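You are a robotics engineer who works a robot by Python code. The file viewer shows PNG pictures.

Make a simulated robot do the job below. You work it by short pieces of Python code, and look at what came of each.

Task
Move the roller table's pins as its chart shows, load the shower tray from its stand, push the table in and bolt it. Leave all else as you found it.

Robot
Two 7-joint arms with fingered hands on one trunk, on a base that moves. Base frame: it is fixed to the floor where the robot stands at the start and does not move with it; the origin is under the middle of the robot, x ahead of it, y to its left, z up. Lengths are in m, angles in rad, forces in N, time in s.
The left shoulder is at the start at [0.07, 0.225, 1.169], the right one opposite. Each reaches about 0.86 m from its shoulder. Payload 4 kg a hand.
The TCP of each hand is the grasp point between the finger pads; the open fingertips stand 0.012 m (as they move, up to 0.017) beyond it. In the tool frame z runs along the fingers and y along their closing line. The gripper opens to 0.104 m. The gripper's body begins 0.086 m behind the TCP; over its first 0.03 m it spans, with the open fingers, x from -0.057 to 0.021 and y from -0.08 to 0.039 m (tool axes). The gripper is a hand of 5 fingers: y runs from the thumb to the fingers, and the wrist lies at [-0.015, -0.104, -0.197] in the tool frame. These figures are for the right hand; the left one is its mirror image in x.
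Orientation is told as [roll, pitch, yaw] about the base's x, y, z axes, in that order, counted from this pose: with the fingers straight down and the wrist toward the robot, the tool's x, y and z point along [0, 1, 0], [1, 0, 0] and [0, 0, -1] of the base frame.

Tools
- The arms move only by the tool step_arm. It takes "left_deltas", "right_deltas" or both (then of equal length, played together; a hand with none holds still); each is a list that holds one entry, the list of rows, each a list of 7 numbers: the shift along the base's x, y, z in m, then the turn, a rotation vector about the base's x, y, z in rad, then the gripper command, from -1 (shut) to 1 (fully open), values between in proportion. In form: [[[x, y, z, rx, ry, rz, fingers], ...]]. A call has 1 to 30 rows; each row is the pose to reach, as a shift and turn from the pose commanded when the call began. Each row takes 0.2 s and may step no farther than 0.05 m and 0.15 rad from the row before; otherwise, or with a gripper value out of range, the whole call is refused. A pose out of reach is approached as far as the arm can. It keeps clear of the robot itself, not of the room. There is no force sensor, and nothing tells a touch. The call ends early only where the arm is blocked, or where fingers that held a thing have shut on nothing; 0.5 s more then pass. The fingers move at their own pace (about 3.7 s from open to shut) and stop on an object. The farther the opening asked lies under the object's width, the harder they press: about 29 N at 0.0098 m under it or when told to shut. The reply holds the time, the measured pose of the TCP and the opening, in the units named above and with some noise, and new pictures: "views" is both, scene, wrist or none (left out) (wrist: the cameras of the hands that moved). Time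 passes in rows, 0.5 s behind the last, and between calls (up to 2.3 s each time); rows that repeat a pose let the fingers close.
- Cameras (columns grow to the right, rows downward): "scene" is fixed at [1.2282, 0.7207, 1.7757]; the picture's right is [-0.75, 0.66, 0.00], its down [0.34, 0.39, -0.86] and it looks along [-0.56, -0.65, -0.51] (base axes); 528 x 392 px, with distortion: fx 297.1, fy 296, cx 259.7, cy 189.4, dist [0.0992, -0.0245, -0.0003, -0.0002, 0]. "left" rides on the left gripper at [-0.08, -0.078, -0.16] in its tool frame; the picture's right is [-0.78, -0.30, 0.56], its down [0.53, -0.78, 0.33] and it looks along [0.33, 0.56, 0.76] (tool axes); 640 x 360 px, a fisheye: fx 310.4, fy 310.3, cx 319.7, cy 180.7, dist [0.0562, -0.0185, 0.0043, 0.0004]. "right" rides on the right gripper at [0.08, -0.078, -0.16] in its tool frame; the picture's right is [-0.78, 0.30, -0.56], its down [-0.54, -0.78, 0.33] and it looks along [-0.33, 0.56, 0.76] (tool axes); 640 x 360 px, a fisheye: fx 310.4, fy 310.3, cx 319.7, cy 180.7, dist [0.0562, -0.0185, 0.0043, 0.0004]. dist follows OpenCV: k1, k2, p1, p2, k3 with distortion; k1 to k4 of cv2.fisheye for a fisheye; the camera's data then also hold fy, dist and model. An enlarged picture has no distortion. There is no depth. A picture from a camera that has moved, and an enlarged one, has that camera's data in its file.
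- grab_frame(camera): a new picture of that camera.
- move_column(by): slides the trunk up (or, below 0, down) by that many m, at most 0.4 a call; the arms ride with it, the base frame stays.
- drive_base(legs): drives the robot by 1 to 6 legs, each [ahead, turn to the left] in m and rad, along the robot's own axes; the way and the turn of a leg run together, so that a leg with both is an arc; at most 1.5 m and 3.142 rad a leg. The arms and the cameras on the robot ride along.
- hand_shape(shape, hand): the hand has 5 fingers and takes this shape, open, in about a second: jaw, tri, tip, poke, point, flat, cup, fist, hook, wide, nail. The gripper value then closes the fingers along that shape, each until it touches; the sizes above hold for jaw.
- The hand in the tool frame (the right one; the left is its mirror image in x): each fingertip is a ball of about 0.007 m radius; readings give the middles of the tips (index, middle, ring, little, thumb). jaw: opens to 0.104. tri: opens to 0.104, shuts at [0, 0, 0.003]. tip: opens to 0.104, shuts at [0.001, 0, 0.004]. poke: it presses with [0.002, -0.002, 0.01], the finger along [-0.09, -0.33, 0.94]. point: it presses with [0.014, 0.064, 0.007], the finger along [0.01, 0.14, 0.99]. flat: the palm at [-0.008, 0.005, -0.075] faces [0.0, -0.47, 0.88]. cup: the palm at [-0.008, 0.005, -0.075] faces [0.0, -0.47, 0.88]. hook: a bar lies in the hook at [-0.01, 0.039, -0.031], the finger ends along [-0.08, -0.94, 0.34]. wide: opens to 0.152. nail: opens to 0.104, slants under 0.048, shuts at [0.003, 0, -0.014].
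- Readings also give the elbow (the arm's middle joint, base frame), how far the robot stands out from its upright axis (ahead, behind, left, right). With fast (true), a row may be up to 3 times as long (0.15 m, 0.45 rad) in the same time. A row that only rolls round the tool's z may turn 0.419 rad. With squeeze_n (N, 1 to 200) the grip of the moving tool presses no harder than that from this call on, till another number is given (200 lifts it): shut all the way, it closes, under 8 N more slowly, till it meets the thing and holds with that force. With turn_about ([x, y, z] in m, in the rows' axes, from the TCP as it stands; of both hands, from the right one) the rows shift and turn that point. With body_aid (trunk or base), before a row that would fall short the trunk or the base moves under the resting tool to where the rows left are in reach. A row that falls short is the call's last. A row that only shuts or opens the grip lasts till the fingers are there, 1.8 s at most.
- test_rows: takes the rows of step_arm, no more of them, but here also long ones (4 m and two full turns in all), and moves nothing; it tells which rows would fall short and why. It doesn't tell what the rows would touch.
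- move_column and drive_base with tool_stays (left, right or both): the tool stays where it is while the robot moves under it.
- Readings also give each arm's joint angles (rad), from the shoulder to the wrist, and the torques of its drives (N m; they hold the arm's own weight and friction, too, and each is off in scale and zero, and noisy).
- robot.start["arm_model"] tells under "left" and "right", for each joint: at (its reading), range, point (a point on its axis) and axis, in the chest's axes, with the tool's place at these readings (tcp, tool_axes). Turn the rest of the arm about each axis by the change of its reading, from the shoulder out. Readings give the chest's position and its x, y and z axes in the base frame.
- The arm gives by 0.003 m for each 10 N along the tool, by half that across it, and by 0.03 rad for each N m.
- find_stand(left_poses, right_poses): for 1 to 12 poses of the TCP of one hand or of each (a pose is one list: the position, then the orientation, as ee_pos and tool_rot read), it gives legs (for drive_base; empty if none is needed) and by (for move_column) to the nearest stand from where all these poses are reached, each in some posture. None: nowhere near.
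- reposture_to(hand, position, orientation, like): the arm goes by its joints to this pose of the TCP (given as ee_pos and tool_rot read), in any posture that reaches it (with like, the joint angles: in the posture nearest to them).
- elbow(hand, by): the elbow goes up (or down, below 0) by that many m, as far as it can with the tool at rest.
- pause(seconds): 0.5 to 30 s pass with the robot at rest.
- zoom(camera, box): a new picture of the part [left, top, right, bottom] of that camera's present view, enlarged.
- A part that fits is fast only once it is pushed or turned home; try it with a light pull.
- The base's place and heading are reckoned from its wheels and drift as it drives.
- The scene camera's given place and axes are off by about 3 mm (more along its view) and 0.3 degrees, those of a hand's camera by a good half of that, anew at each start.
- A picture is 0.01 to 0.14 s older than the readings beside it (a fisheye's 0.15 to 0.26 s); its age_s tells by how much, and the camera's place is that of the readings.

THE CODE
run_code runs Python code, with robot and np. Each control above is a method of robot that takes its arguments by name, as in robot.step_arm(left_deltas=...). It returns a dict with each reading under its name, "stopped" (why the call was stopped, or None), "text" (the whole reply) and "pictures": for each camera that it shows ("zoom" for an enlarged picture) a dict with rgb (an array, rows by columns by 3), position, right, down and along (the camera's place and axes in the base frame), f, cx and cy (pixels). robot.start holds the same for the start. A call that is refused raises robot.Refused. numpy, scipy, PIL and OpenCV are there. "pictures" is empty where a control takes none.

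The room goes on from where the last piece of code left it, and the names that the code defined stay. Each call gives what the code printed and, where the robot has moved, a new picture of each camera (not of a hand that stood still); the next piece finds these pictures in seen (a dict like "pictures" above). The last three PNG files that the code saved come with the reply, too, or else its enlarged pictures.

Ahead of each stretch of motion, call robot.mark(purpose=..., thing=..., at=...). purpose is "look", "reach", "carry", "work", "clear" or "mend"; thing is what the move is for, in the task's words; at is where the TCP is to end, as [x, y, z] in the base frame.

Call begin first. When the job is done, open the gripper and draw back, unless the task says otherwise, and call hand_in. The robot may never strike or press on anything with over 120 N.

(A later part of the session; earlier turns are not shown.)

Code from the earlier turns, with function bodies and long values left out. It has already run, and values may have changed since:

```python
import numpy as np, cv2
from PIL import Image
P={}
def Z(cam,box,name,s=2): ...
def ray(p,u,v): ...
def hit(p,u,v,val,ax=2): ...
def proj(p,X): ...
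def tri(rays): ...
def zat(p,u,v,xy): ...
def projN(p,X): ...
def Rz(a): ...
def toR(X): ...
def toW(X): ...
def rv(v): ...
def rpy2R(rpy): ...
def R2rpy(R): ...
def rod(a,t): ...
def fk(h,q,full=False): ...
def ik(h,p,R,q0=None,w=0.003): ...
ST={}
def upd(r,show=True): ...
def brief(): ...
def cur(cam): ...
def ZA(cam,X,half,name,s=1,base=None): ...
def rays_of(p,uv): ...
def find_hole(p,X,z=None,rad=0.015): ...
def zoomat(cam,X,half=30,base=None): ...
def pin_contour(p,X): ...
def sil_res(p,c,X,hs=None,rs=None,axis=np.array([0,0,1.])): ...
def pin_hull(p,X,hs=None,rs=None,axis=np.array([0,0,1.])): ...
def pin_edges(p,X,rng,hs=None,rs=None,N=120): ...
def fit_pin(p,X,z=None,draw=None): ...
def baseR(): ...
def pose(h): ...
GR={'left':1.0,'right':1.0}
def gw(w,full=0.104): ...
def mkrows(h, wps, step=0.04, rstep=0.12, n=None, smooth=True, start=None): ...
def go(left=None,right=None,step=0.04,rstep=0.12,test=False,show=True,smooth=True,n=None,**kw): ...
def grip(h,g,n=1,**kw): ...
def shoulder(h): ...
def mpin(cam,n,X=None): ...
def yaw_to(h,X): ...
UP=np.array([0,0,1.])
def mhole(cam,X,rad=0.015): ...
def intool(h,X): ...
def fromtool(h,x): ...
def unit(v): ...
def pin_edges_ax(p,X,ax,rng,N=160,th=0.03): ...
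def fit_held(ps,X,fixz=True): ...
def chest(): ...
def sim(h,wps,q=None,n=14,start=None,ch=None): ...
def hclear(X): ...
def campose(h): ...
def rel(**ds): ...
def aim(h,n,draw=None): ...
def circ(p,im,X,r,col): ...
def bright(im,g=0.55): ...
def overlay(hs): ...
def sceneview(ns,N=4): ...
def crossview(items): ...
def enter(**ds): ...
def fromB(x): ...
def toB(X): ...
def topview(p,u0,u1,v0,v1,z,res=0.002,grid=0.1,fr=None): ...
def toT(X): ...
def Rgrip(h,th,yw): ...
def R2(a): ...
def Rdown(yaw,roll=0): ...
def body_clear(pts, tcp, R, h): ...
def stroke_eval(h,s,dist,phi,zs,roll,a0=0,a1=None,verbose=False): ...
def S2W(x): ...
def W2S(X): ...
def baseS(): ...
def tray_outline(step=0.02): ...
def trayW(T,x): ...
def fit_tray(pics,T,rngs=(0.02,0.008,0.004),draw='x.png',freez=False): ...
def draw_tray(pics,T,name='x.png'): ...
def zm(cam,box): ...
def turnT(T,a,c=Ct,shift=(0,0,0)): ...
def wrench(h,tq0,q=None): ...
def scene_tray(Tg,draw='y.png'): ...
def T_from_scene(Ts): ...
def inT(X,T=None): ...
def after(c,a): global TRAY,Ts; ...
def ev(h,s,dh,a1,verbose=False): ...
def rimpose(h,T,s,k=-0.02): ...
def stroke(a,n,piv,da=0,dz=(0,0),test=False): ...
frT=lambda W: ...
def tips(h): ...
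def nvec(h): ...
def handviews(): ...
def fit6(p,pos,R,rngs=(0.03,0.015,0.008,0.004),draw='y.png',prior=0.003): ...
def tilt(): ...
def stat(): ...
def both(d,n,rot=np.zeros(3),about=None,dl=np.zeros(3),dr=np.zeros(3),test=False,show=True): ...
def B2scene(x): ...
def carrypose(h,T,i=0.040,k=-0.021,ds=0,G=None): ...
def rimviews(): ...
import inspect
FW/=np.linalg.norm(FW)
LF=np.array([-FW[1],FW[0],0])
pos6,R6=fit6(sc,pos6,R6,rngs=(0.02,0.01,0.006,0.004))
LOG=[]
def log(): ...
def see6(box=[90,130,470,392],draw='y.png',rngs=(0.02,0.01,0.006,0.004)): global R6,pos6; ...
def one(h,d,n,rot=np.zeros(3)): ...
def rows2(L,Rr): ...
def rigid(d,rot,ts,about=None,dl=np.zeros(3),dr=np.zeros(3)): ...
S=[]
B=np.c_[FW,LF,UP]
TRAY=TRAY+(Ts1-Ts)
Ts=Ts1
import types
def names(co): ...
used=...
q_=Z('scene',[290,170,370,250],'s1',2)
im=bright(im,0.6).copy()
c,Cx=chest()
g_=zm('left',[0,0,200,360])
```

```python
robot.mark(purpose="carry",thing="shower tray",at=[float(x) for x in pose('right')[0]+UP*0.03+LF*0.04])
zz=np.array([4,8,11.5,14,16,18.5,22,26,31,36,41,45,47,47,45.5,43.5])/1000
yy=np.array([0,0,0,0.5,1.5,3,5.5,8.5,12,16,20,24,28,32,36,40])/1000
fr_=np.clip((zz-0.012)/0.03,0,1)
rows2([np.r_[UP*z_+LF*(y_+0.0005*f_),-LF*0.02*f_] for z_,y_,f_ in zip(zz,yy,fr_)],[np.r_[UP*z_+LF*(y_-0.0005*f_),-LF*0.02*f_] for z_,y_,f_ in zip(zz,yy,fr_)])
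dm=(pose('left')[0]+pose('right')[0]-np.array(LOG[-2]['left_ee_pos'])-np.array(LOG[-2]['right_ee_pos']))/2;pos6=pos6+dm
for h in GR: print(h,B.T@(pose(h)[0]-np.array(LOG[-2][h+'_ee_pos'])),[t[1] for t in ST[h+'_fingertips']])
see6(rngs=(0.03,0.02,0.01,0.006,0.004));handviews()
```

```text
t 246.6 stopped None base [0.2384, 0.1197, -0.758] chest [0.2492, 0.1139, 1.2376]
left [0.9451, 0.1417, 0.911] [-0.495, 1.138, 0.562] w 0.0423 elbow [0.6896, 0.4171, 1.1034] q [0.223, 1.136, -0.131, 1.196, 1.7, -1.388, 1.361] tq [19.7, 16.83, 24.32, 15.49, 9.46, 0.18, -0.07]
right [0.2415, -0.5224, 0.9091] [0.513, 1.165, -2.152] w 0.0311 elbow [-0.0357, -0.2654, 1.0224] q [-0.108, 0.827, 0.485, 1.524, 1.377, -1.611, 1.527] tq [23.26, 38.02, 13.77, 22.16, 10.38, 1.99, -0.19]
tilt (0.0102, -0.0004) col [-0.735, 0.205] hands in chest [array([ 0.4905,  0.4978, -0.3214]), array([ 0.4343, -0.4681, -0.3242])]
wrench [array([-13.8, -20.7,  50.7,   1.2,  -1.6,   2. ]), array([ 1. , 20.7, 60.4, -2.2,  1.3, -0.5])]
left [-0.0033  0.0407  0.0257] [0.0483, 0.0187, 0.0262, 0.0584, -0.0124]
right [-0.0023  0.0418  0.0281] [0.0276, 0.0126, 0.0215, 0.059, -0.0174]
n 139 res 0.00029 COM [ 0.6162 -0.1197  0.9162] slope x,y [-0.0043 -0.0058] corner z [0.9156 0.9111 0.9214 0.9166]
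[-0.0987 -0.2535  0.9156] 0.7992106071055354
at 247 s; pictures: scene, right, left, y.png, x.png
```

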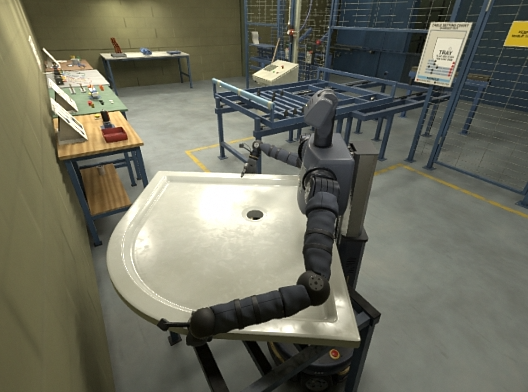

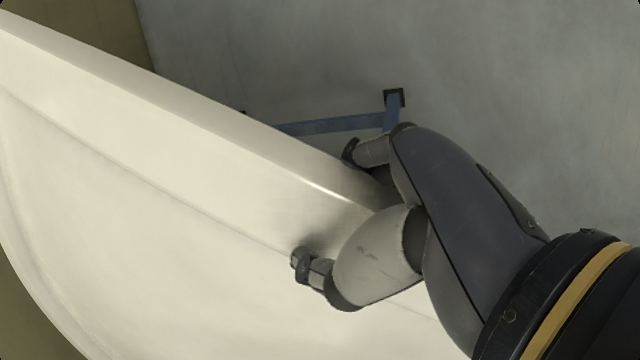

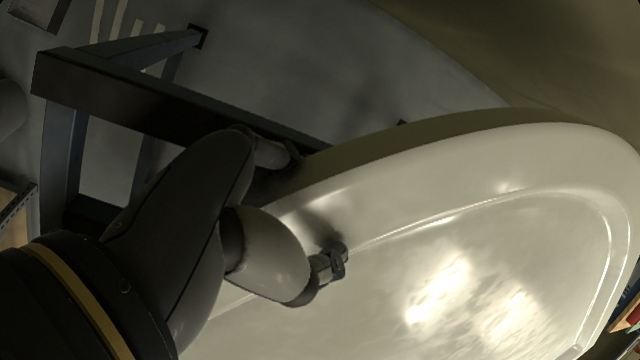

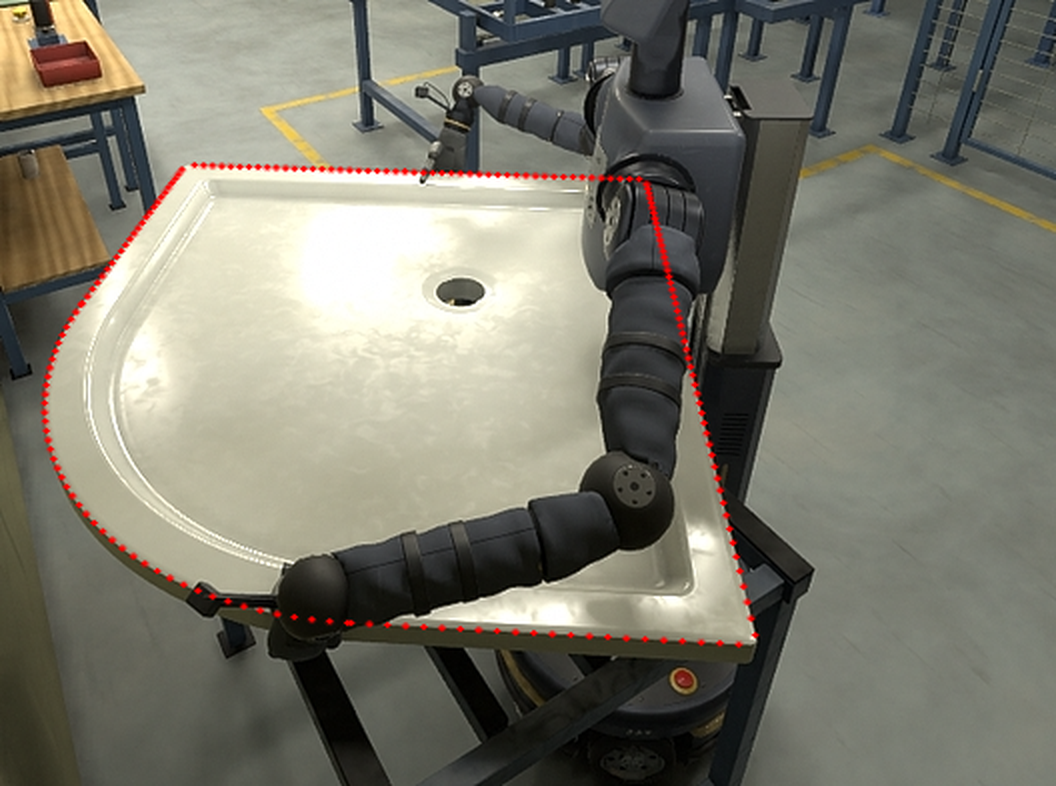

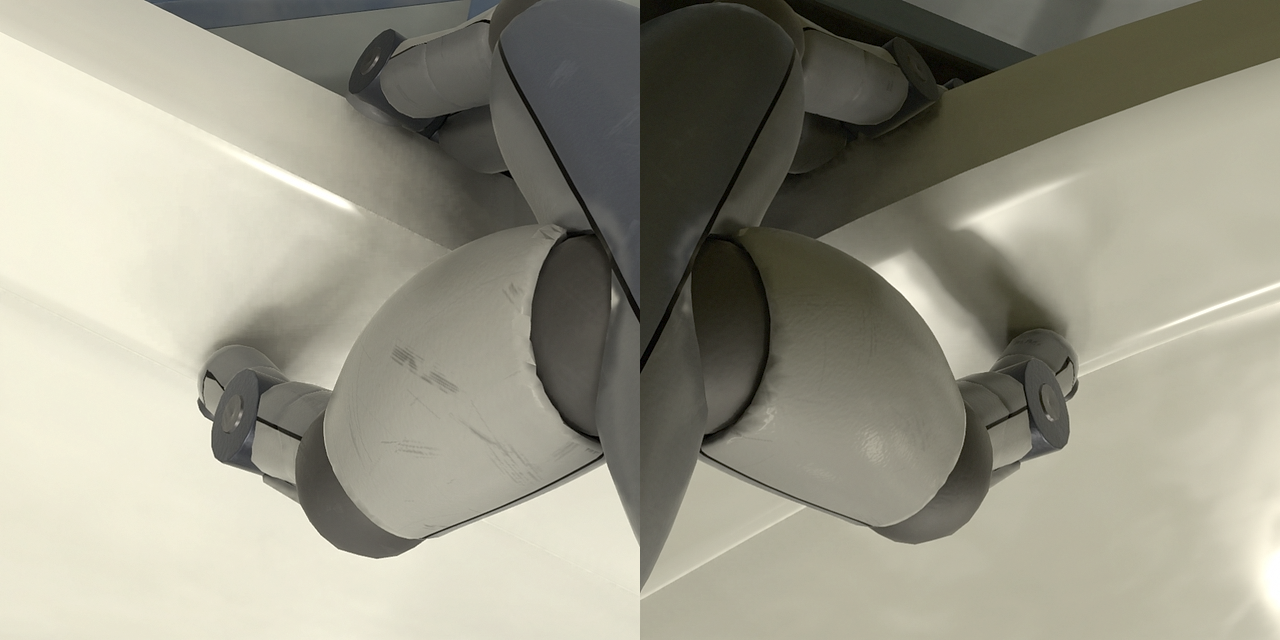

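```python
def drv(legs):
    t0=ST['time'];b0=np.array(ST['robot x, y, heading']);r=robot.drive_base(legs=[[float(a_),float(b_)] for a_,b_ in legs]);upd(r);log();stat()
    b1=np.array(ST['robot x, y, heading']);print('dt',round(ST['time']-t0,2),'moved',np.linalg.norm((b1-b0)[:2]).round(4),'turn',(b1-b0)[2].round(4));print(r['text'].split('chest axes')[1].split('\n')[1:])
    for h in GR: print([t[1] for t in ST[h+'_fingertips']])
    global pos6,R6,FW,LF,B
    Rr_=Rz(b1[2]-b0[2]);off=OFFS;p0_=np.r_[b0[:2],0]+off;p1_=np.r_[b1[:2],0]+off;pos6=p1_+Rr_@(pos6-p0_);R6=Rr_@R6
    FW=np.array([np.cos(b1[2]),np.sin(b1[2]),0]);LF=np.array([-FW[1],FW[0],0]);B=np.c_[FW,LF,UP]
OFFS=np.r_[(Ts-TRAY)[:2],0]
robot.mark(purpose="carry",thing="shower tray",at=[float(x) for x in pose('right')[0]-FW*0.04])
drv([[-0.04,0.0]])
see6(rngs=(0.03,0.02,0.01,0.006,0.004));handviews()
```

```text
t 249.1 stopped stopped in leg 1: the robot was blocked; the commanded pose is now the measured one base [0.2099, 0.152, -0.756] chest [0.2211, 0.1422, 1.2367]
left [0.9156, 0.1689, 0.9086] [-0.5, 1.135, 0.559] w 0.0421 elbow [0.6586, 0.4475, 1.103] q [0.222, 1.134, -0.129, 1.194, 1.702, -1.386, 1.358] tq [20.2, 17.12, 24.46, 15.15, 9.45, -0.09, -0.04]
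right [0.2125, -0.497, 0.9082] [0.517, 1.166, -2.15] w 0.0309 elbow [-0.0671, -0.2392, 1.0221] q [-0.108, 0.827, 0.485, 1.524, 1.377, -1.611, 1.524] tq [23.45, 36.62, 13.9, 22.16, 10.54, 1.96, -0.19]
tilt (0.0112, 0.0001) col [-0.733, 0.207] hands in chest [array([ 0.4908,  0.4958, -0.3226]), array([ 0.4358, -0.4711, -0.3236])]
wrench [array([-14.1, -19.6,  51.5,   1.1,  -1.4,   1.9]), array([ 0.3, 21.5, 59.8, -2. ,  1.1, -0.6])]
dt 2.5 moved 0.0431 turn 0.002
['stopped in leg 1: the robot was blocked; the commanded pose is now the measured one']
[0.0483, 0.0187, 0.0263, 0.0584, -0.0116]
[0.0292, 0.0139, 0.0219, 0.059, -0.0158]
n 143 res 0.00035 COM [ 0.5837 -0.098   0.915 ] slope x,y [-0.005  -0.0074] corner z [0.9141 0.9088 0.9214 0.9157]
[-0.127  -0.2267  0.9141] 0.7994216746292032
at 249 s; pictures: scene, right, left, y.png, x.png
```

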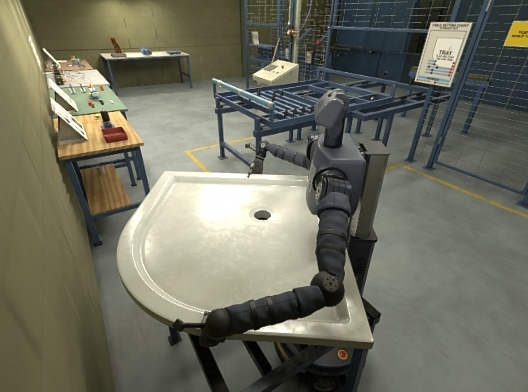

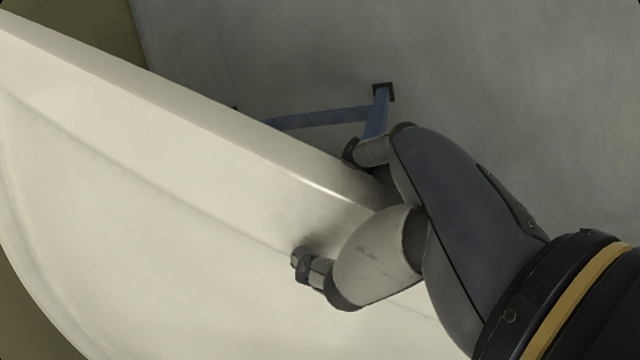

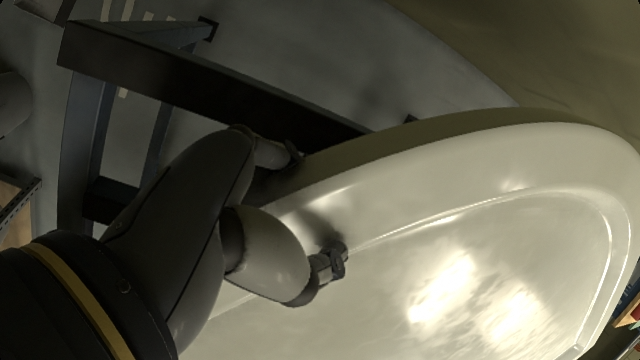

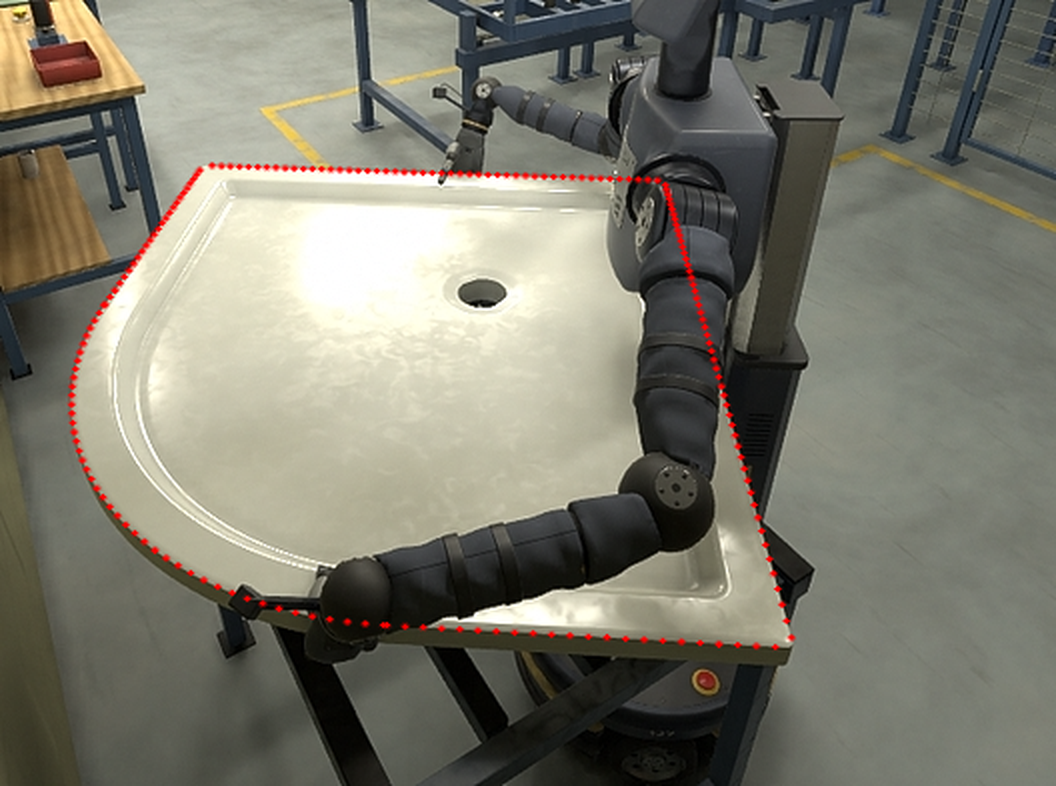

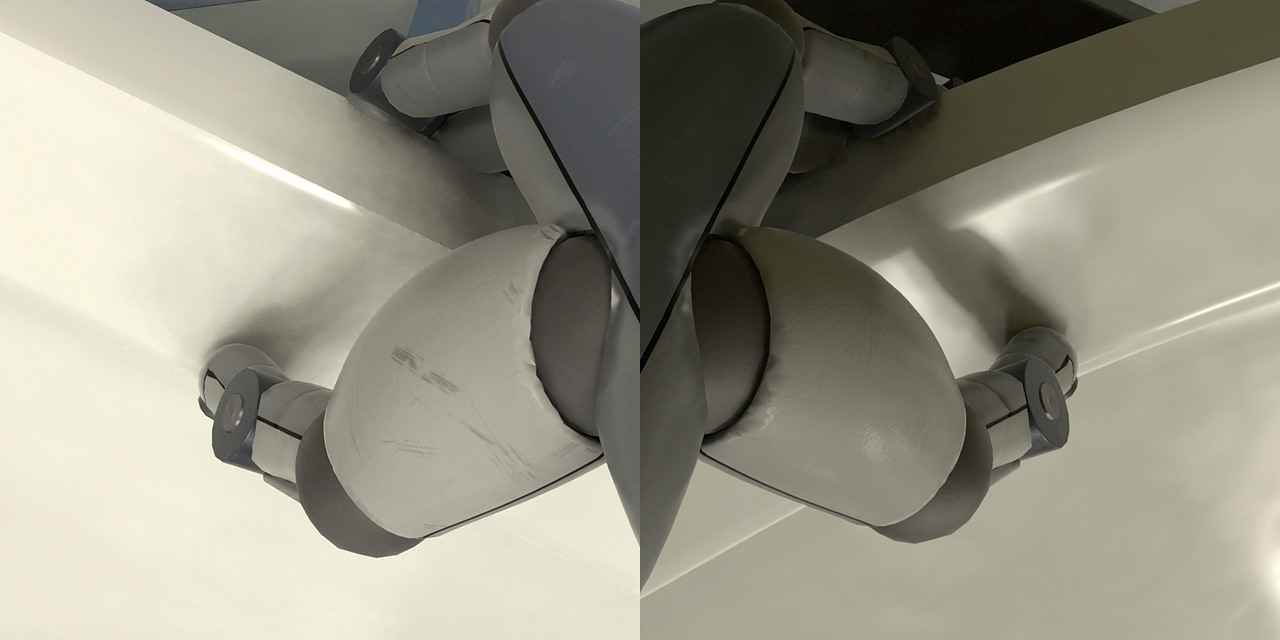

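```python
robot.mark(purpose="carry",thing="shower tray",at=[float(x) for x in pose('right')[0]-FW*0.05+LF*0.04])
drv([[-0.10,0.10]])
see6(rngs=(0.03,0.02,0.01,0.006,0.004));handviews()
```

```text
t 251.9 stopped stopped in leg 1: the robot was blocked; the commanded pose is now the measured one base [0.1343, 0.2179, -0.655] chest [0.159, 0.1947, 1.2394]
left [0.8401, 0.3012, 0.9098] [-0.484, 1.148, 0.673] w 0.0432 elbow [0.541, 0.561, 1.1012] q [0.178, 1.134, -0.072, 1.215, 1.703, -1.4, 1.356] tq [18.64, 17.86, 22.83, 13.74, 8.54, -0.52, 0.02]
right [0.2068, -0.4337, 0.9084] [0.495, 1.168, -2.069] w 0.0315 elbow [-0.1114, -0.1941, 1.0202] q [-0.133, 0.826, 0.515, 1.545, 1.386, -1.62, 1.525] tq [21.16, 36.22, 13.39, 21.02, 10.05, 1.44, -0.16]
tilt (0.0279, 0.0008) col [-0.733, 0.207] hands in chest [array([ 0.4851,  0.4983, -0.3166]), array([ 0.429 , -0.4702, -0.3188])]
wrench [array([-15.5, -17.2,  48.7,   1.1,  -1. ,   1.8]), array([-2.4, 20.7, 57.3, -1.9,  1.1, -0.7])]
dt 2.8 moved 0.1003 turn 0.101
['stopped in leg 1: the robot was blocked; the commanded pose is now the measured one']
[0.0489, 0.0212, 0.0257, 0.0583, -0.0104]
[0.0313, 0.0144, 0.0227, 0.059, -0.0151]
n 131 res 0.00041 COM [ 0.5311 -0.0154  0.9113] slope x,y [-0.0046  0.0151] corner z [0.9206 0.9158 0.9056 0.904 ]
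[-0.1581 -0.2055  0.9206] 0.9005978692668123
at 252 s; pictures: scene, right, left, y.png, x.png
```

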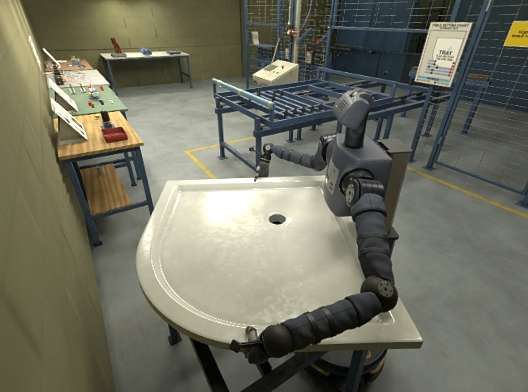

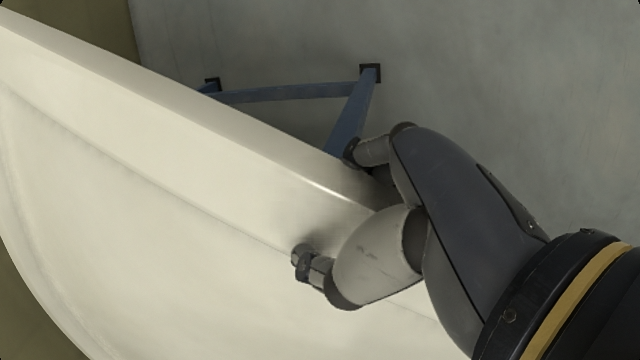

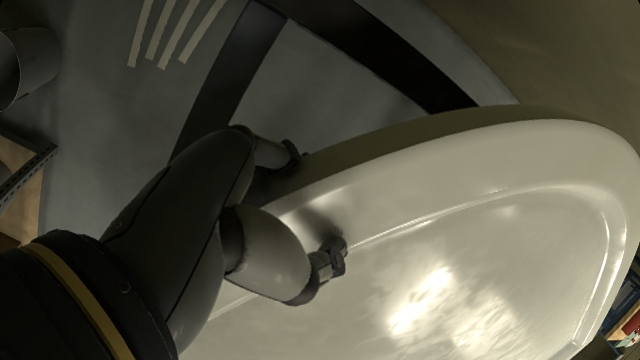

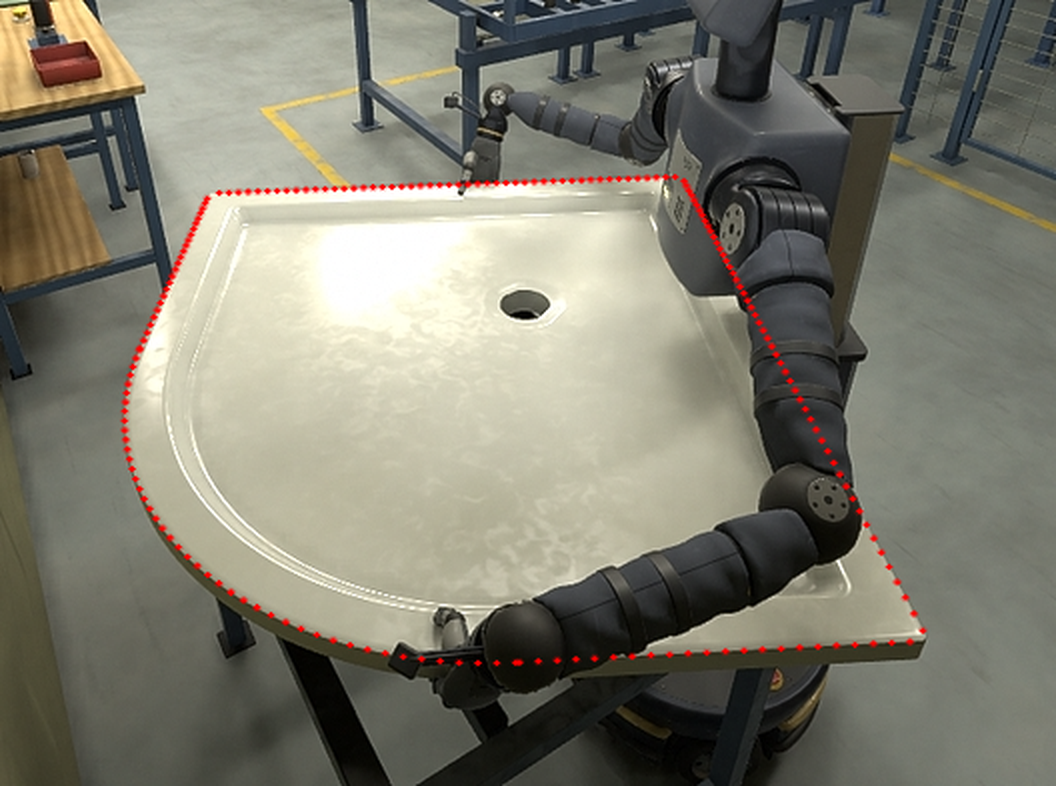

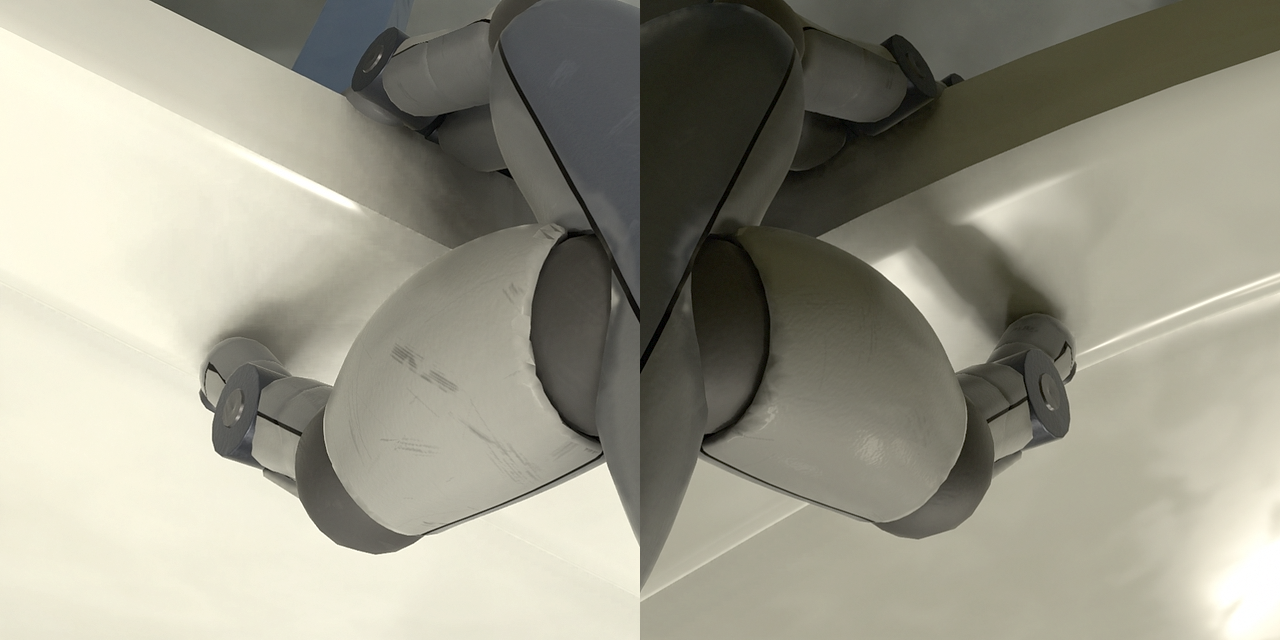

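```python
for i in range(2):
    upd(robot.pause(seconds=0.5));log();stat()
see6(rngs=(0.03,0.02,0.01,0.006,0.004));Z('scene',[280,330,400,392],'s1',2)
```

```text
t 252.4 stopped None base [0.1296, 0.2197, -0.65] chest [0.1384, 0.212, 1.2382]
left [0.8274, 0.313, 0.9134] [-0.52, 1.145, 0.644] w 0.0434 elbow [0.5434, 0.5563, 1.0975] q [0.211, 1.119, -0.093, 1.19, 1.689, -1.408, 1.353] tq [19.47, 16.37, 23.27, 15.67, 9.25, 0.15, 0.01]
right [0.1943, -0.4238, 0.9124] [0.535, 1.166, -2.029] w 0.0315 elbow [-0.1069, -0.1964, 1.0199] q [-0.115, 0.826, 0.496, 1.529, 1.381, -1.613, 1.524] tq [23.29, 36.17, 13.21, 22.33, 10.56, 2.52, -0.04]
tilt (0.0067, 0.0005) col [-0.733, 0.207] hands in chest [array([ 0.4883,  0.4985, -0.3218]), array([ 0.4327, -0.4714, -0.3227])]
wrench [array([-12.4, -21.6,  49.1,   1.4,  -1.4,   2.1]), array([ 3.5, 23.3, 57.9, -2.1,  1.1, -0.8])]
t 253.0 stopped stopped (right hand): the arm was blocked; the commanded pose is now the measured one base [0.1303, 0.2137, -0.651] chest [0.1388, 0.2113, 1.2381]
left [0.825, 0.3143, 0.8916] [-0.53, 1.187, 0.621] w 0.0426 elbow [0.546, 0.547, 1.0844] q [0.234, 1.075, -0.11, 1.103, 1.695, -1.426, 1.279] tq [18.71, 16.17, 21.42, 15.17, 9.24, -0.28, -0.11]
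right [0.1906, -0.421, 0.8877] [0.552, 1.231, -1.999] w 0.0314 elbow [-0.1017, -0.1949, 1.0148] q [-0.103, 0.799, 0.476, 1.433, 1.41, -1.613, 1.442] tq [21.62, 34.61, 12.05, 21.68, 10.86, 1.2, -0.25]
tilt (0.0076, 0.0005) col [-0.733, 0.207] hands in chest [array([ 0.4851,  0.4985, -0.343 ]), array([ 0.4279, -0.4709, -0.3469])]
wrench [array([-11.1, -20.5,  46.6,   1.3,  -1.6,   2. ]), array([ 1. , 22.6, 55.6, -1.9,  0.6, -0.8])]
n 136 res 0.00045 COM [ 0.513  -0.0041  0.8918] slope x,y [-0.0029  0.0012] corner z [0.8938 0.8908 0.8926 0.8902]
[-0.1742 -0.1907  0.8938] 0.8998141410215557
at 253 s; pictures: scene, right, left, y.png, s1.png
```

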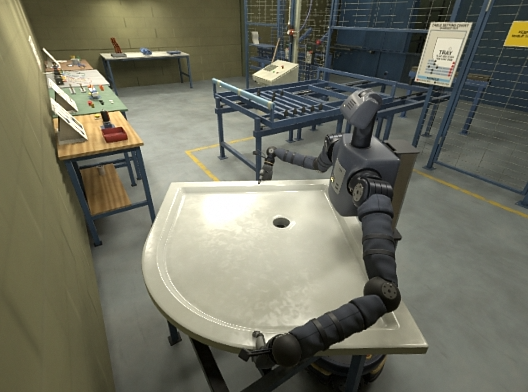

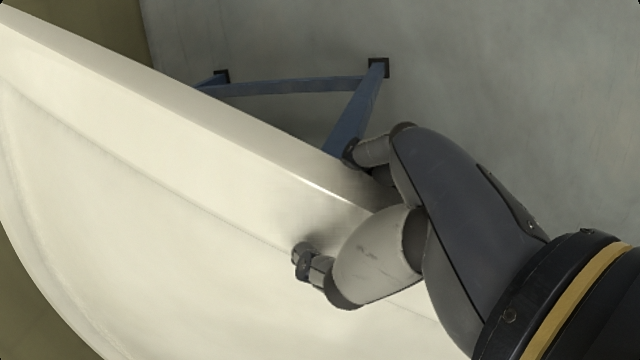

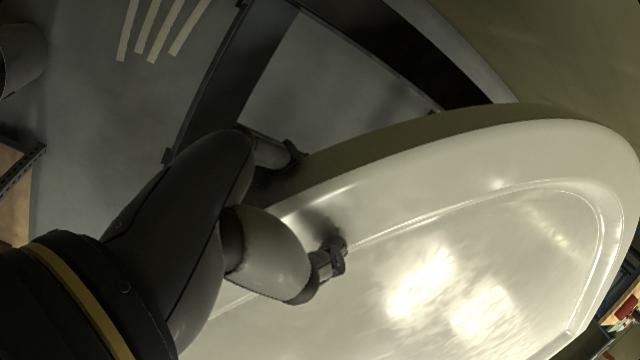

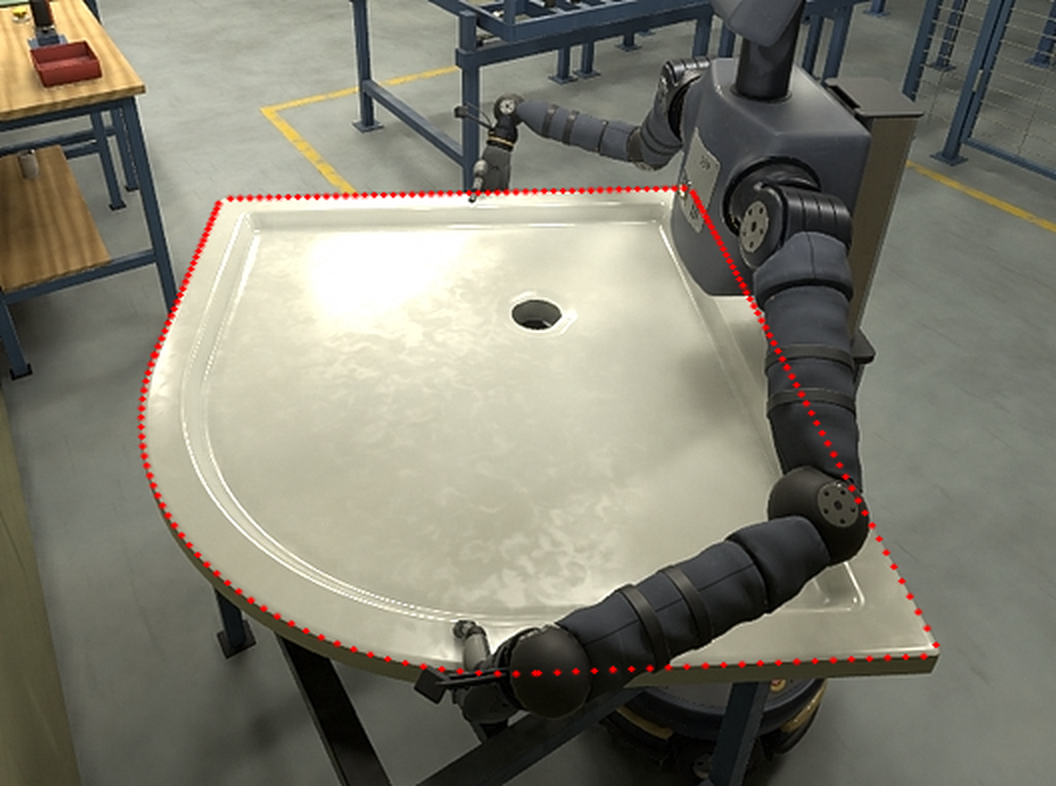

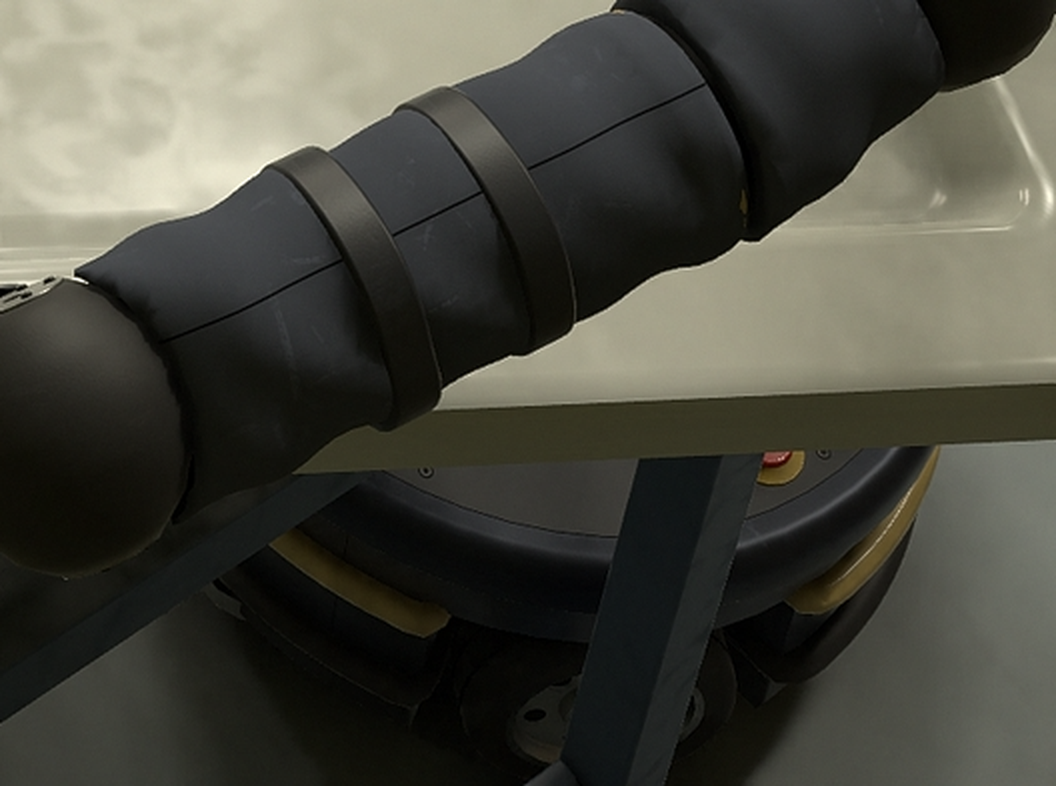

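```python
T00=np.zeros(4)
def trayC(phi,xe,ze,y0,roll=0):
    # tray pose in the robot's floor frame; (xe,ze): near top edge on the robot's mid plane; y0: tray x of that point
    R_=rv(np.array([0,-phi,0]))@rv(np.array([roll,0,0]))@Rz(np.pi/2);return np.array([xe,0,ze])-R_@np.array([y0,0,0]),R_
def handT(h,G,i=0.040,k=-0.019): return carrypose(h,T00,i=i,k=k,G=G)
def zedge(phi,xe,xb,zb=0.825): return zb+0.092/np.cos(phi)-(xb-xe)*np.tan(phi)
def trial(h,G,phiF,cz,y0=0.535,lead=1.1,pr=True):
    ph,Rh=handT(h,G);q=np.array(S[0][h][2]);out=[]
    xb=-0.035+(0.825+0.092/np.cos(phiF)-0.33)/np.tan(phiF)
    for phi in np.linspace(0,phiF,14):
        pt,Rt=trayC(phi,-0.03,zedge(phi,-0.035,xb),y0);p_=pt+Rt@ph-np.array([0,0,cz]);R_=rv(np.array([0,-(lead-1)*phi,0]))@Rt@Rh
        q,e,pts=ik(h,p_,R_,q,w=0.002);el=Rt.T@(pts[3]+[0,0,cz]-pt);out.append((phi,q,e,pts[3],el))
    if pr:
        for o in out[::3]+out[-1:]: print('  ',round(np.degrees(o[0])),o[1].round(2),round(o[2],4),'elbow',o[3].round(2),'over tray',o[4][2].round(2))
    return out
for h,s_ in [('right',0.472),('left',0.527)]:
    for th,yw in [(37,22),(37,5)]:
        for phiF in [55,65]:
            print(h,th,yw,phiF);trial(h,{'th':th,'yw':yw,'s':s_},np.radians(phiF),1.15)
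```

```text
right 37 22 55
   0 [-0.09  1.    0.51  1.68  1.28 -1.7   1.74] 0.0 elbow [ 0.07 -0.51 -0.17] over tray 0.06
   13 [-0.21  0.82  0.72  1.79  1.25 -1.57  1.6 ] 0.0 elbow [ 0.04 -0.48 -0.21] over tray 0.1
   25 [-0.32  0.6   0.9   1.88  1.29 -1.44  1.37] 0.0 elbow [-0.   -0.42 -0.25] over tray 0.16
   38 [-0.39  0.33  1.04  1.84  1.44 -1.33  0.97] 0.0 elbow [-0.04 -0.35 -0.29] over tray 0.22
   51 [-0.36  0.15  1.16  1.48  1.69 -1.39  0.33] 0.0 elbow [-0.04 -0.29 -0.31] over tray 0.28
   55 [-0.31  0.17  1.19  1.18  1.77 -1.48  0.04] 0.0 elbow [-0.02 -0.3  -0.31] over tray 0.29
right 37 22 65
   0 [-0.09  1.    0.51  1.68  1.28 -1.7   1.74] 0.0 elbow [ 0.07 -0.51 -0.17] over tray 0.06
   15 [-0.2   0.83  0.78  1.84  1.28 -1.62  1.62] 0.0 elbow [ 0.04 -0.48 -0.21] over tray 0.09
   30 [-0.28  0.59  1.04  1.97  1.36 -1.55  1.41] 0.0 elbow [ 0.01 -0.42 -0.26] over tray 0.12
   45 [-0.33  0.3   1.27  1.98  1.56 -1.51  1.03] 0.0 elbow [-0.03 -0.34 -0.29] over tray 0.16
   60 [-0.32  0.07  1.43  1.58  1.8  -1.64  0.36] 0.0 elbow [-0.03 -0.27 -0.31] over tray 0.2
   65 [-0.3   0.13  1.44  1.16  1.83 -1.76 -0.  ] 0.0 elbow [-0.02 -0.29 -0.31] over tray 0.21
right 37 5 55
   0 [ 0.22  1.09  0.18  1.47  1.33 -1.86  1.54] 0.0 elbow [ 0.12 -0.52 -0.14] over tray 0.09
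   13 [-0.04  0.98  0.52  1.63  1.29 -1.74  1.45] 0.0 elbow [ 0.08 -0.5  -0.18] over tray 0.13
   25 [-0.23  0.76  0.8   1.78  1.27 -1.64  1.28] 0.0 elbow [ 0.03 -0.46 -0.23] over tray 0.17
   38 [-0.36  0.49  1.    1.84  1.33 -1.51  0.95] 0.0 elbow [-0.02 -0.39 -0.27] over tray 0.23
   51 [-0.4   0.22  1.12  1.6   1.51 -1.42  0.36] 0.0 elbow [-0.05 -0.32 -0.3 ] over tray 0.29
   55 [-0.37  0.19  1.15  1.36  1.58 -1.44  0.07] 0.0 elbow [-0.04 -0.31 -0.3 ] over tray 0.3
right 37 5 65
   0 [ 0.22  1.09  0.18  1.47  1.33 -1.86  1.54] 0.0 elbow [ 0.12 -0.52 -0.14] over tray 0.09
   15 [-0.03  0.98  0.59  1.68  1.31 -1.8   1.47] 0.0 elbow [ 0.08 -0.51 -0.18] over tray 0.11
   30 [-0.18  0.75  0.95  1.88  1.32 -1.77  1.31] 0.0 elbow [ 0.04 -0.46 -0.23] over tray 0.12
   45 [-0.28  0.45  1.25  1.97  1.43 -1.72  0.99] 0.0 elbow [-0.   -0.38 -0.28] over tray 0.16
   60 [-0.32  0.13  1.44  1.69  1.6  -1.72  0.33] 0.0 elbow [-0.03 -0.29 -0.31] over tray 0.2
   65 [-0.32  0.13  1.46  1.35  1.63 -1.75 -0.03] 0.0 elbow [-0.03 -0.29 -0.31] over tray 0.22
left 37 22 55
   0 [ 0.23  1.32 -0.16  1.54  1.59 -1.36  1.73] 0.0 elbow [ 0.11  0.54 -0.08] over tray 0.16
   13 [-0.25  1.19  0.4   1.69  1.51 -1.22  1.65] 0.0 elbow [ 0.06  0.53 -0.11] over tray 0.19
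   25 [-0.44  0.92  0.7   1.85  1.45 -1.16  1.48] 0.0 elbow [ 0.    0.49 -0.18] over tray 0.22
   38 [-0.55  0.59  0.86  1.91  1.55 -1.06  1.09] 0.0 elbow [-0.06  0.42 -0.23] over tray 0.28
   51 [-0.53  0.25  0.95  1.69  1.82 -1.14  0.4 ] 0.0 elbow [-0.08  0.32 -0.28] over tray 0.33
   55 [-0.47  0.19  0.98  1.46  1.91 -1.25  0.11] 0.0 elbow [-0.07  0.3  -0.29] over tray 0.33
left 37 22 65
   0 [ 0.23  1.32 -0.16  1.54  1.59 -1.36  1.73] 0.0 elbow [ 0.11  0.54 -0.08] over tray 0.16
   15 [-0.24  1.15  0.51  1.74  1.49 -1.32  1.67] 0.0 elbow [ 0.06  0.53 -0.13] over tray 0.16
   30 [-0.38  0.85  0.88  1.95  1.46 -1.32  1.5 ] 0.0 elbow [ 0.    0.48 -0.2 ] over tray 0.17
   45 [-0.47  0.48  1.13  2.06  1.61 -1.3   1.13] 0.0 elbow [-0.05  0.39 -0.26] over tray 0.21
   60 [-0.45  0.09  1.28  1.8   1.89 -1.46  0.42] 0.0 elbow [-0.07  0.27 -0.3 ] over tray 0.24
   65 [-0.41  0.06  1.3   1.47  1.95 -1.6   0.07] 0.0 elbow [-0.06  0.26 -0.3 ] over tray 0.24
left 37 5 55
   0 [ 0.65  1.14 -0.38  1.3   1.44 -1.75  1.48] 0.0 elbow [ 0.17  0.52 -0.1 ] over tray 0.13
   13 [ 0.25  1.31 -0.12  1.51  1.6  -1.42  1.46] 0.0 elbow [ 0.11  0.54 -0.08] over tray 0.22
   25 [-0.28  1.07  0.56  1.74  1.46 -1.38  1.37] 0.0 elbow [ 0.05  0.52 -0.15] over tray 0.23
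   38 [-0.48  0.73  0.84  1.89  1.43 -1.29  1.09] 0.0 elbow [-0.03  0.46 -0.21] over tray 0.28
   51 [-0.56  0.35  0.94  1.79  1.59 -1.19  0.49] 0.0 elbow [-0.08  0.35 -0.26] over tray 0.34
   55 [-0.53  0.25  0.96  1.62  1.68 -1.22  0.19] 0.0 elbow [-0.08  0.32 -0.28] over tray 0.35
left 37 5 65
   0 [ 0.65  1.14 -0.38  1.3   1.44 -1.75  1.48] 0.0 elbow [ 0.17  0.52 -0.1 ] over tray 0.13
   15 [ 0.16  1.32  0.06  1.57  1.6  -1.47  1.48] 0.0 elbow [ 0.1   0.54 -0.08] over tray 0.2
   30 [-0.21  0.99  0.76  1.84  1.45 -1.58  1.39] 0.0 elbow [ 0.05  0.51 -0.17] over tray 0.17
   45 [-0.35  0.62  1.13  2.04  1.49 -1.58  1.11] 0.0 elbow [-0.01  0.43 -0.25] over tray 0.19
   60 [-0.42  0.16  1.34  1.91  1.66 -1.58  0.44] 0.0 elbow [-0.06  0.3  -0.3 ] over tray 0.23
   65 [-0.41  0.07  1.36  1.64  1.72 -1.63  0.07] 0.0 elbow [-0.06  0.27 -0.3 ] over tray 0.24
at 253 s; pictures: none, as the robot has not moved
```

```python
ims=[]
for k in ['a1','a2','a3','b1','b2','b3','l1','l2','r1','r2','t1','t2','c1','c2','c3','s3','s4']:
    im=cv2.resize(P[k]['rgb'],(330,245)).copy();cv2.putText(im,k,(5,20),0,0.7,(255,0,0),2);ims.append(im)
for k in ['scene','left','right']: ims.append(cv2.resize(robot.start['pictures'][k]['rgb'],(330,245)))
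Image.fromarray(np.vstack([np.hstack(ims[i*5:i*5+5]) for i in range(4)])).save('x.png')
Z('scene',[200,60,440,200],'s2',2)
```

```text
at 253 s; pictures: x.png, s2.png
```

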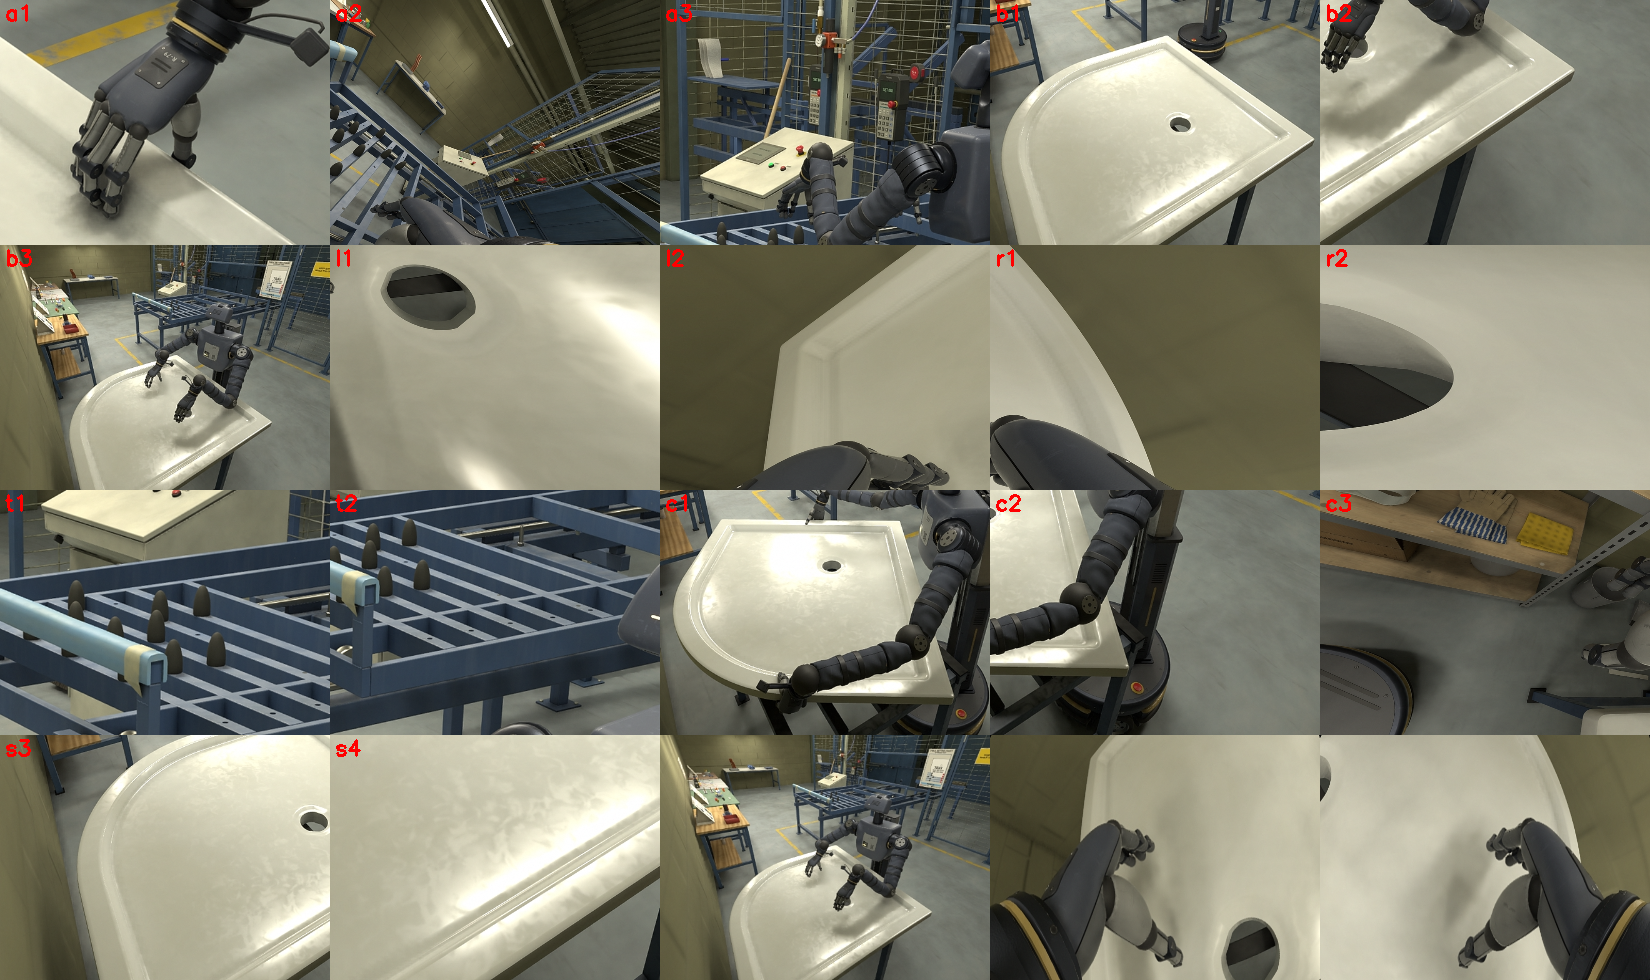

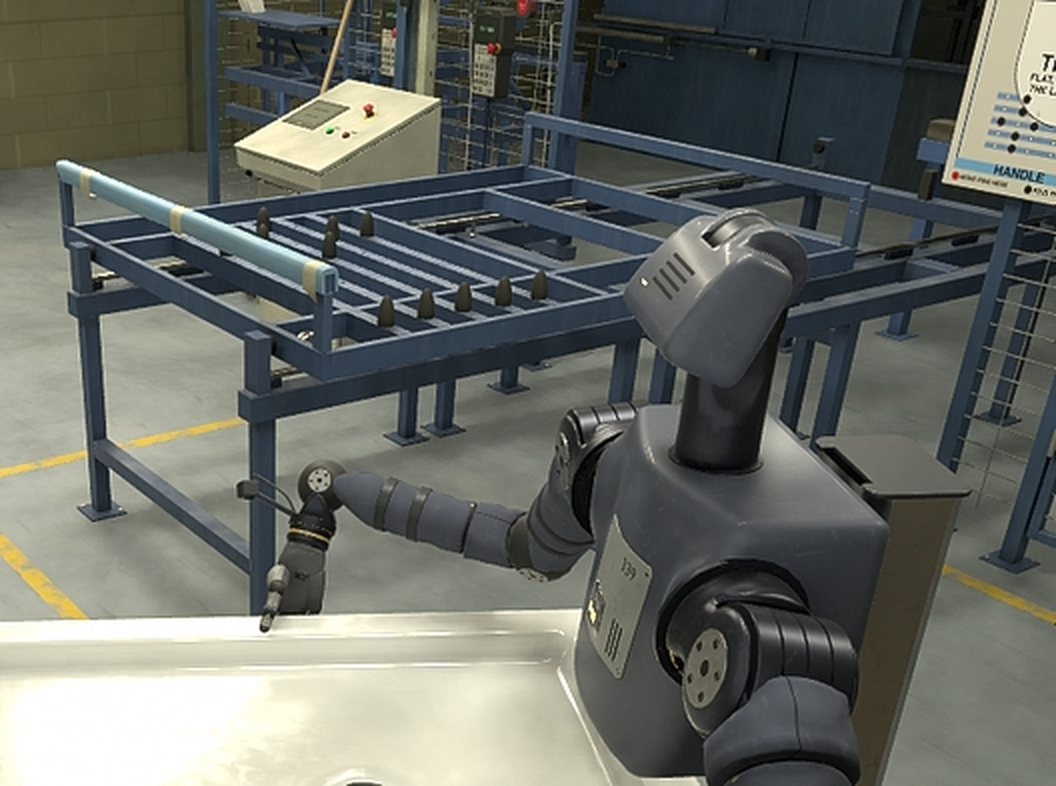

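```python
for k,n_ in [('c2','x.png'),('b1','y.png'),('c3','z.png')]:
    p_=P[k];im=Image.fromarray(bright(p_['rgb'],0.6));im.resize((im.width*p_['s'],im.height*p_['s']),Image.LANCZOS).save(n_);print(k,p_['s'],p_['position'],p_['rgb'].shape)
```

```text
c2 2 [1.2283 0.7207 1.7757] (393, 528, 3)
b1 1 [1.2282 0.7207 1.7757] (393, 528, 3)
c3 2 [0.0122 0.656  1.1582] (640, 640, 3)
at 253 s; pictures: x.png, y.png, z.png
```

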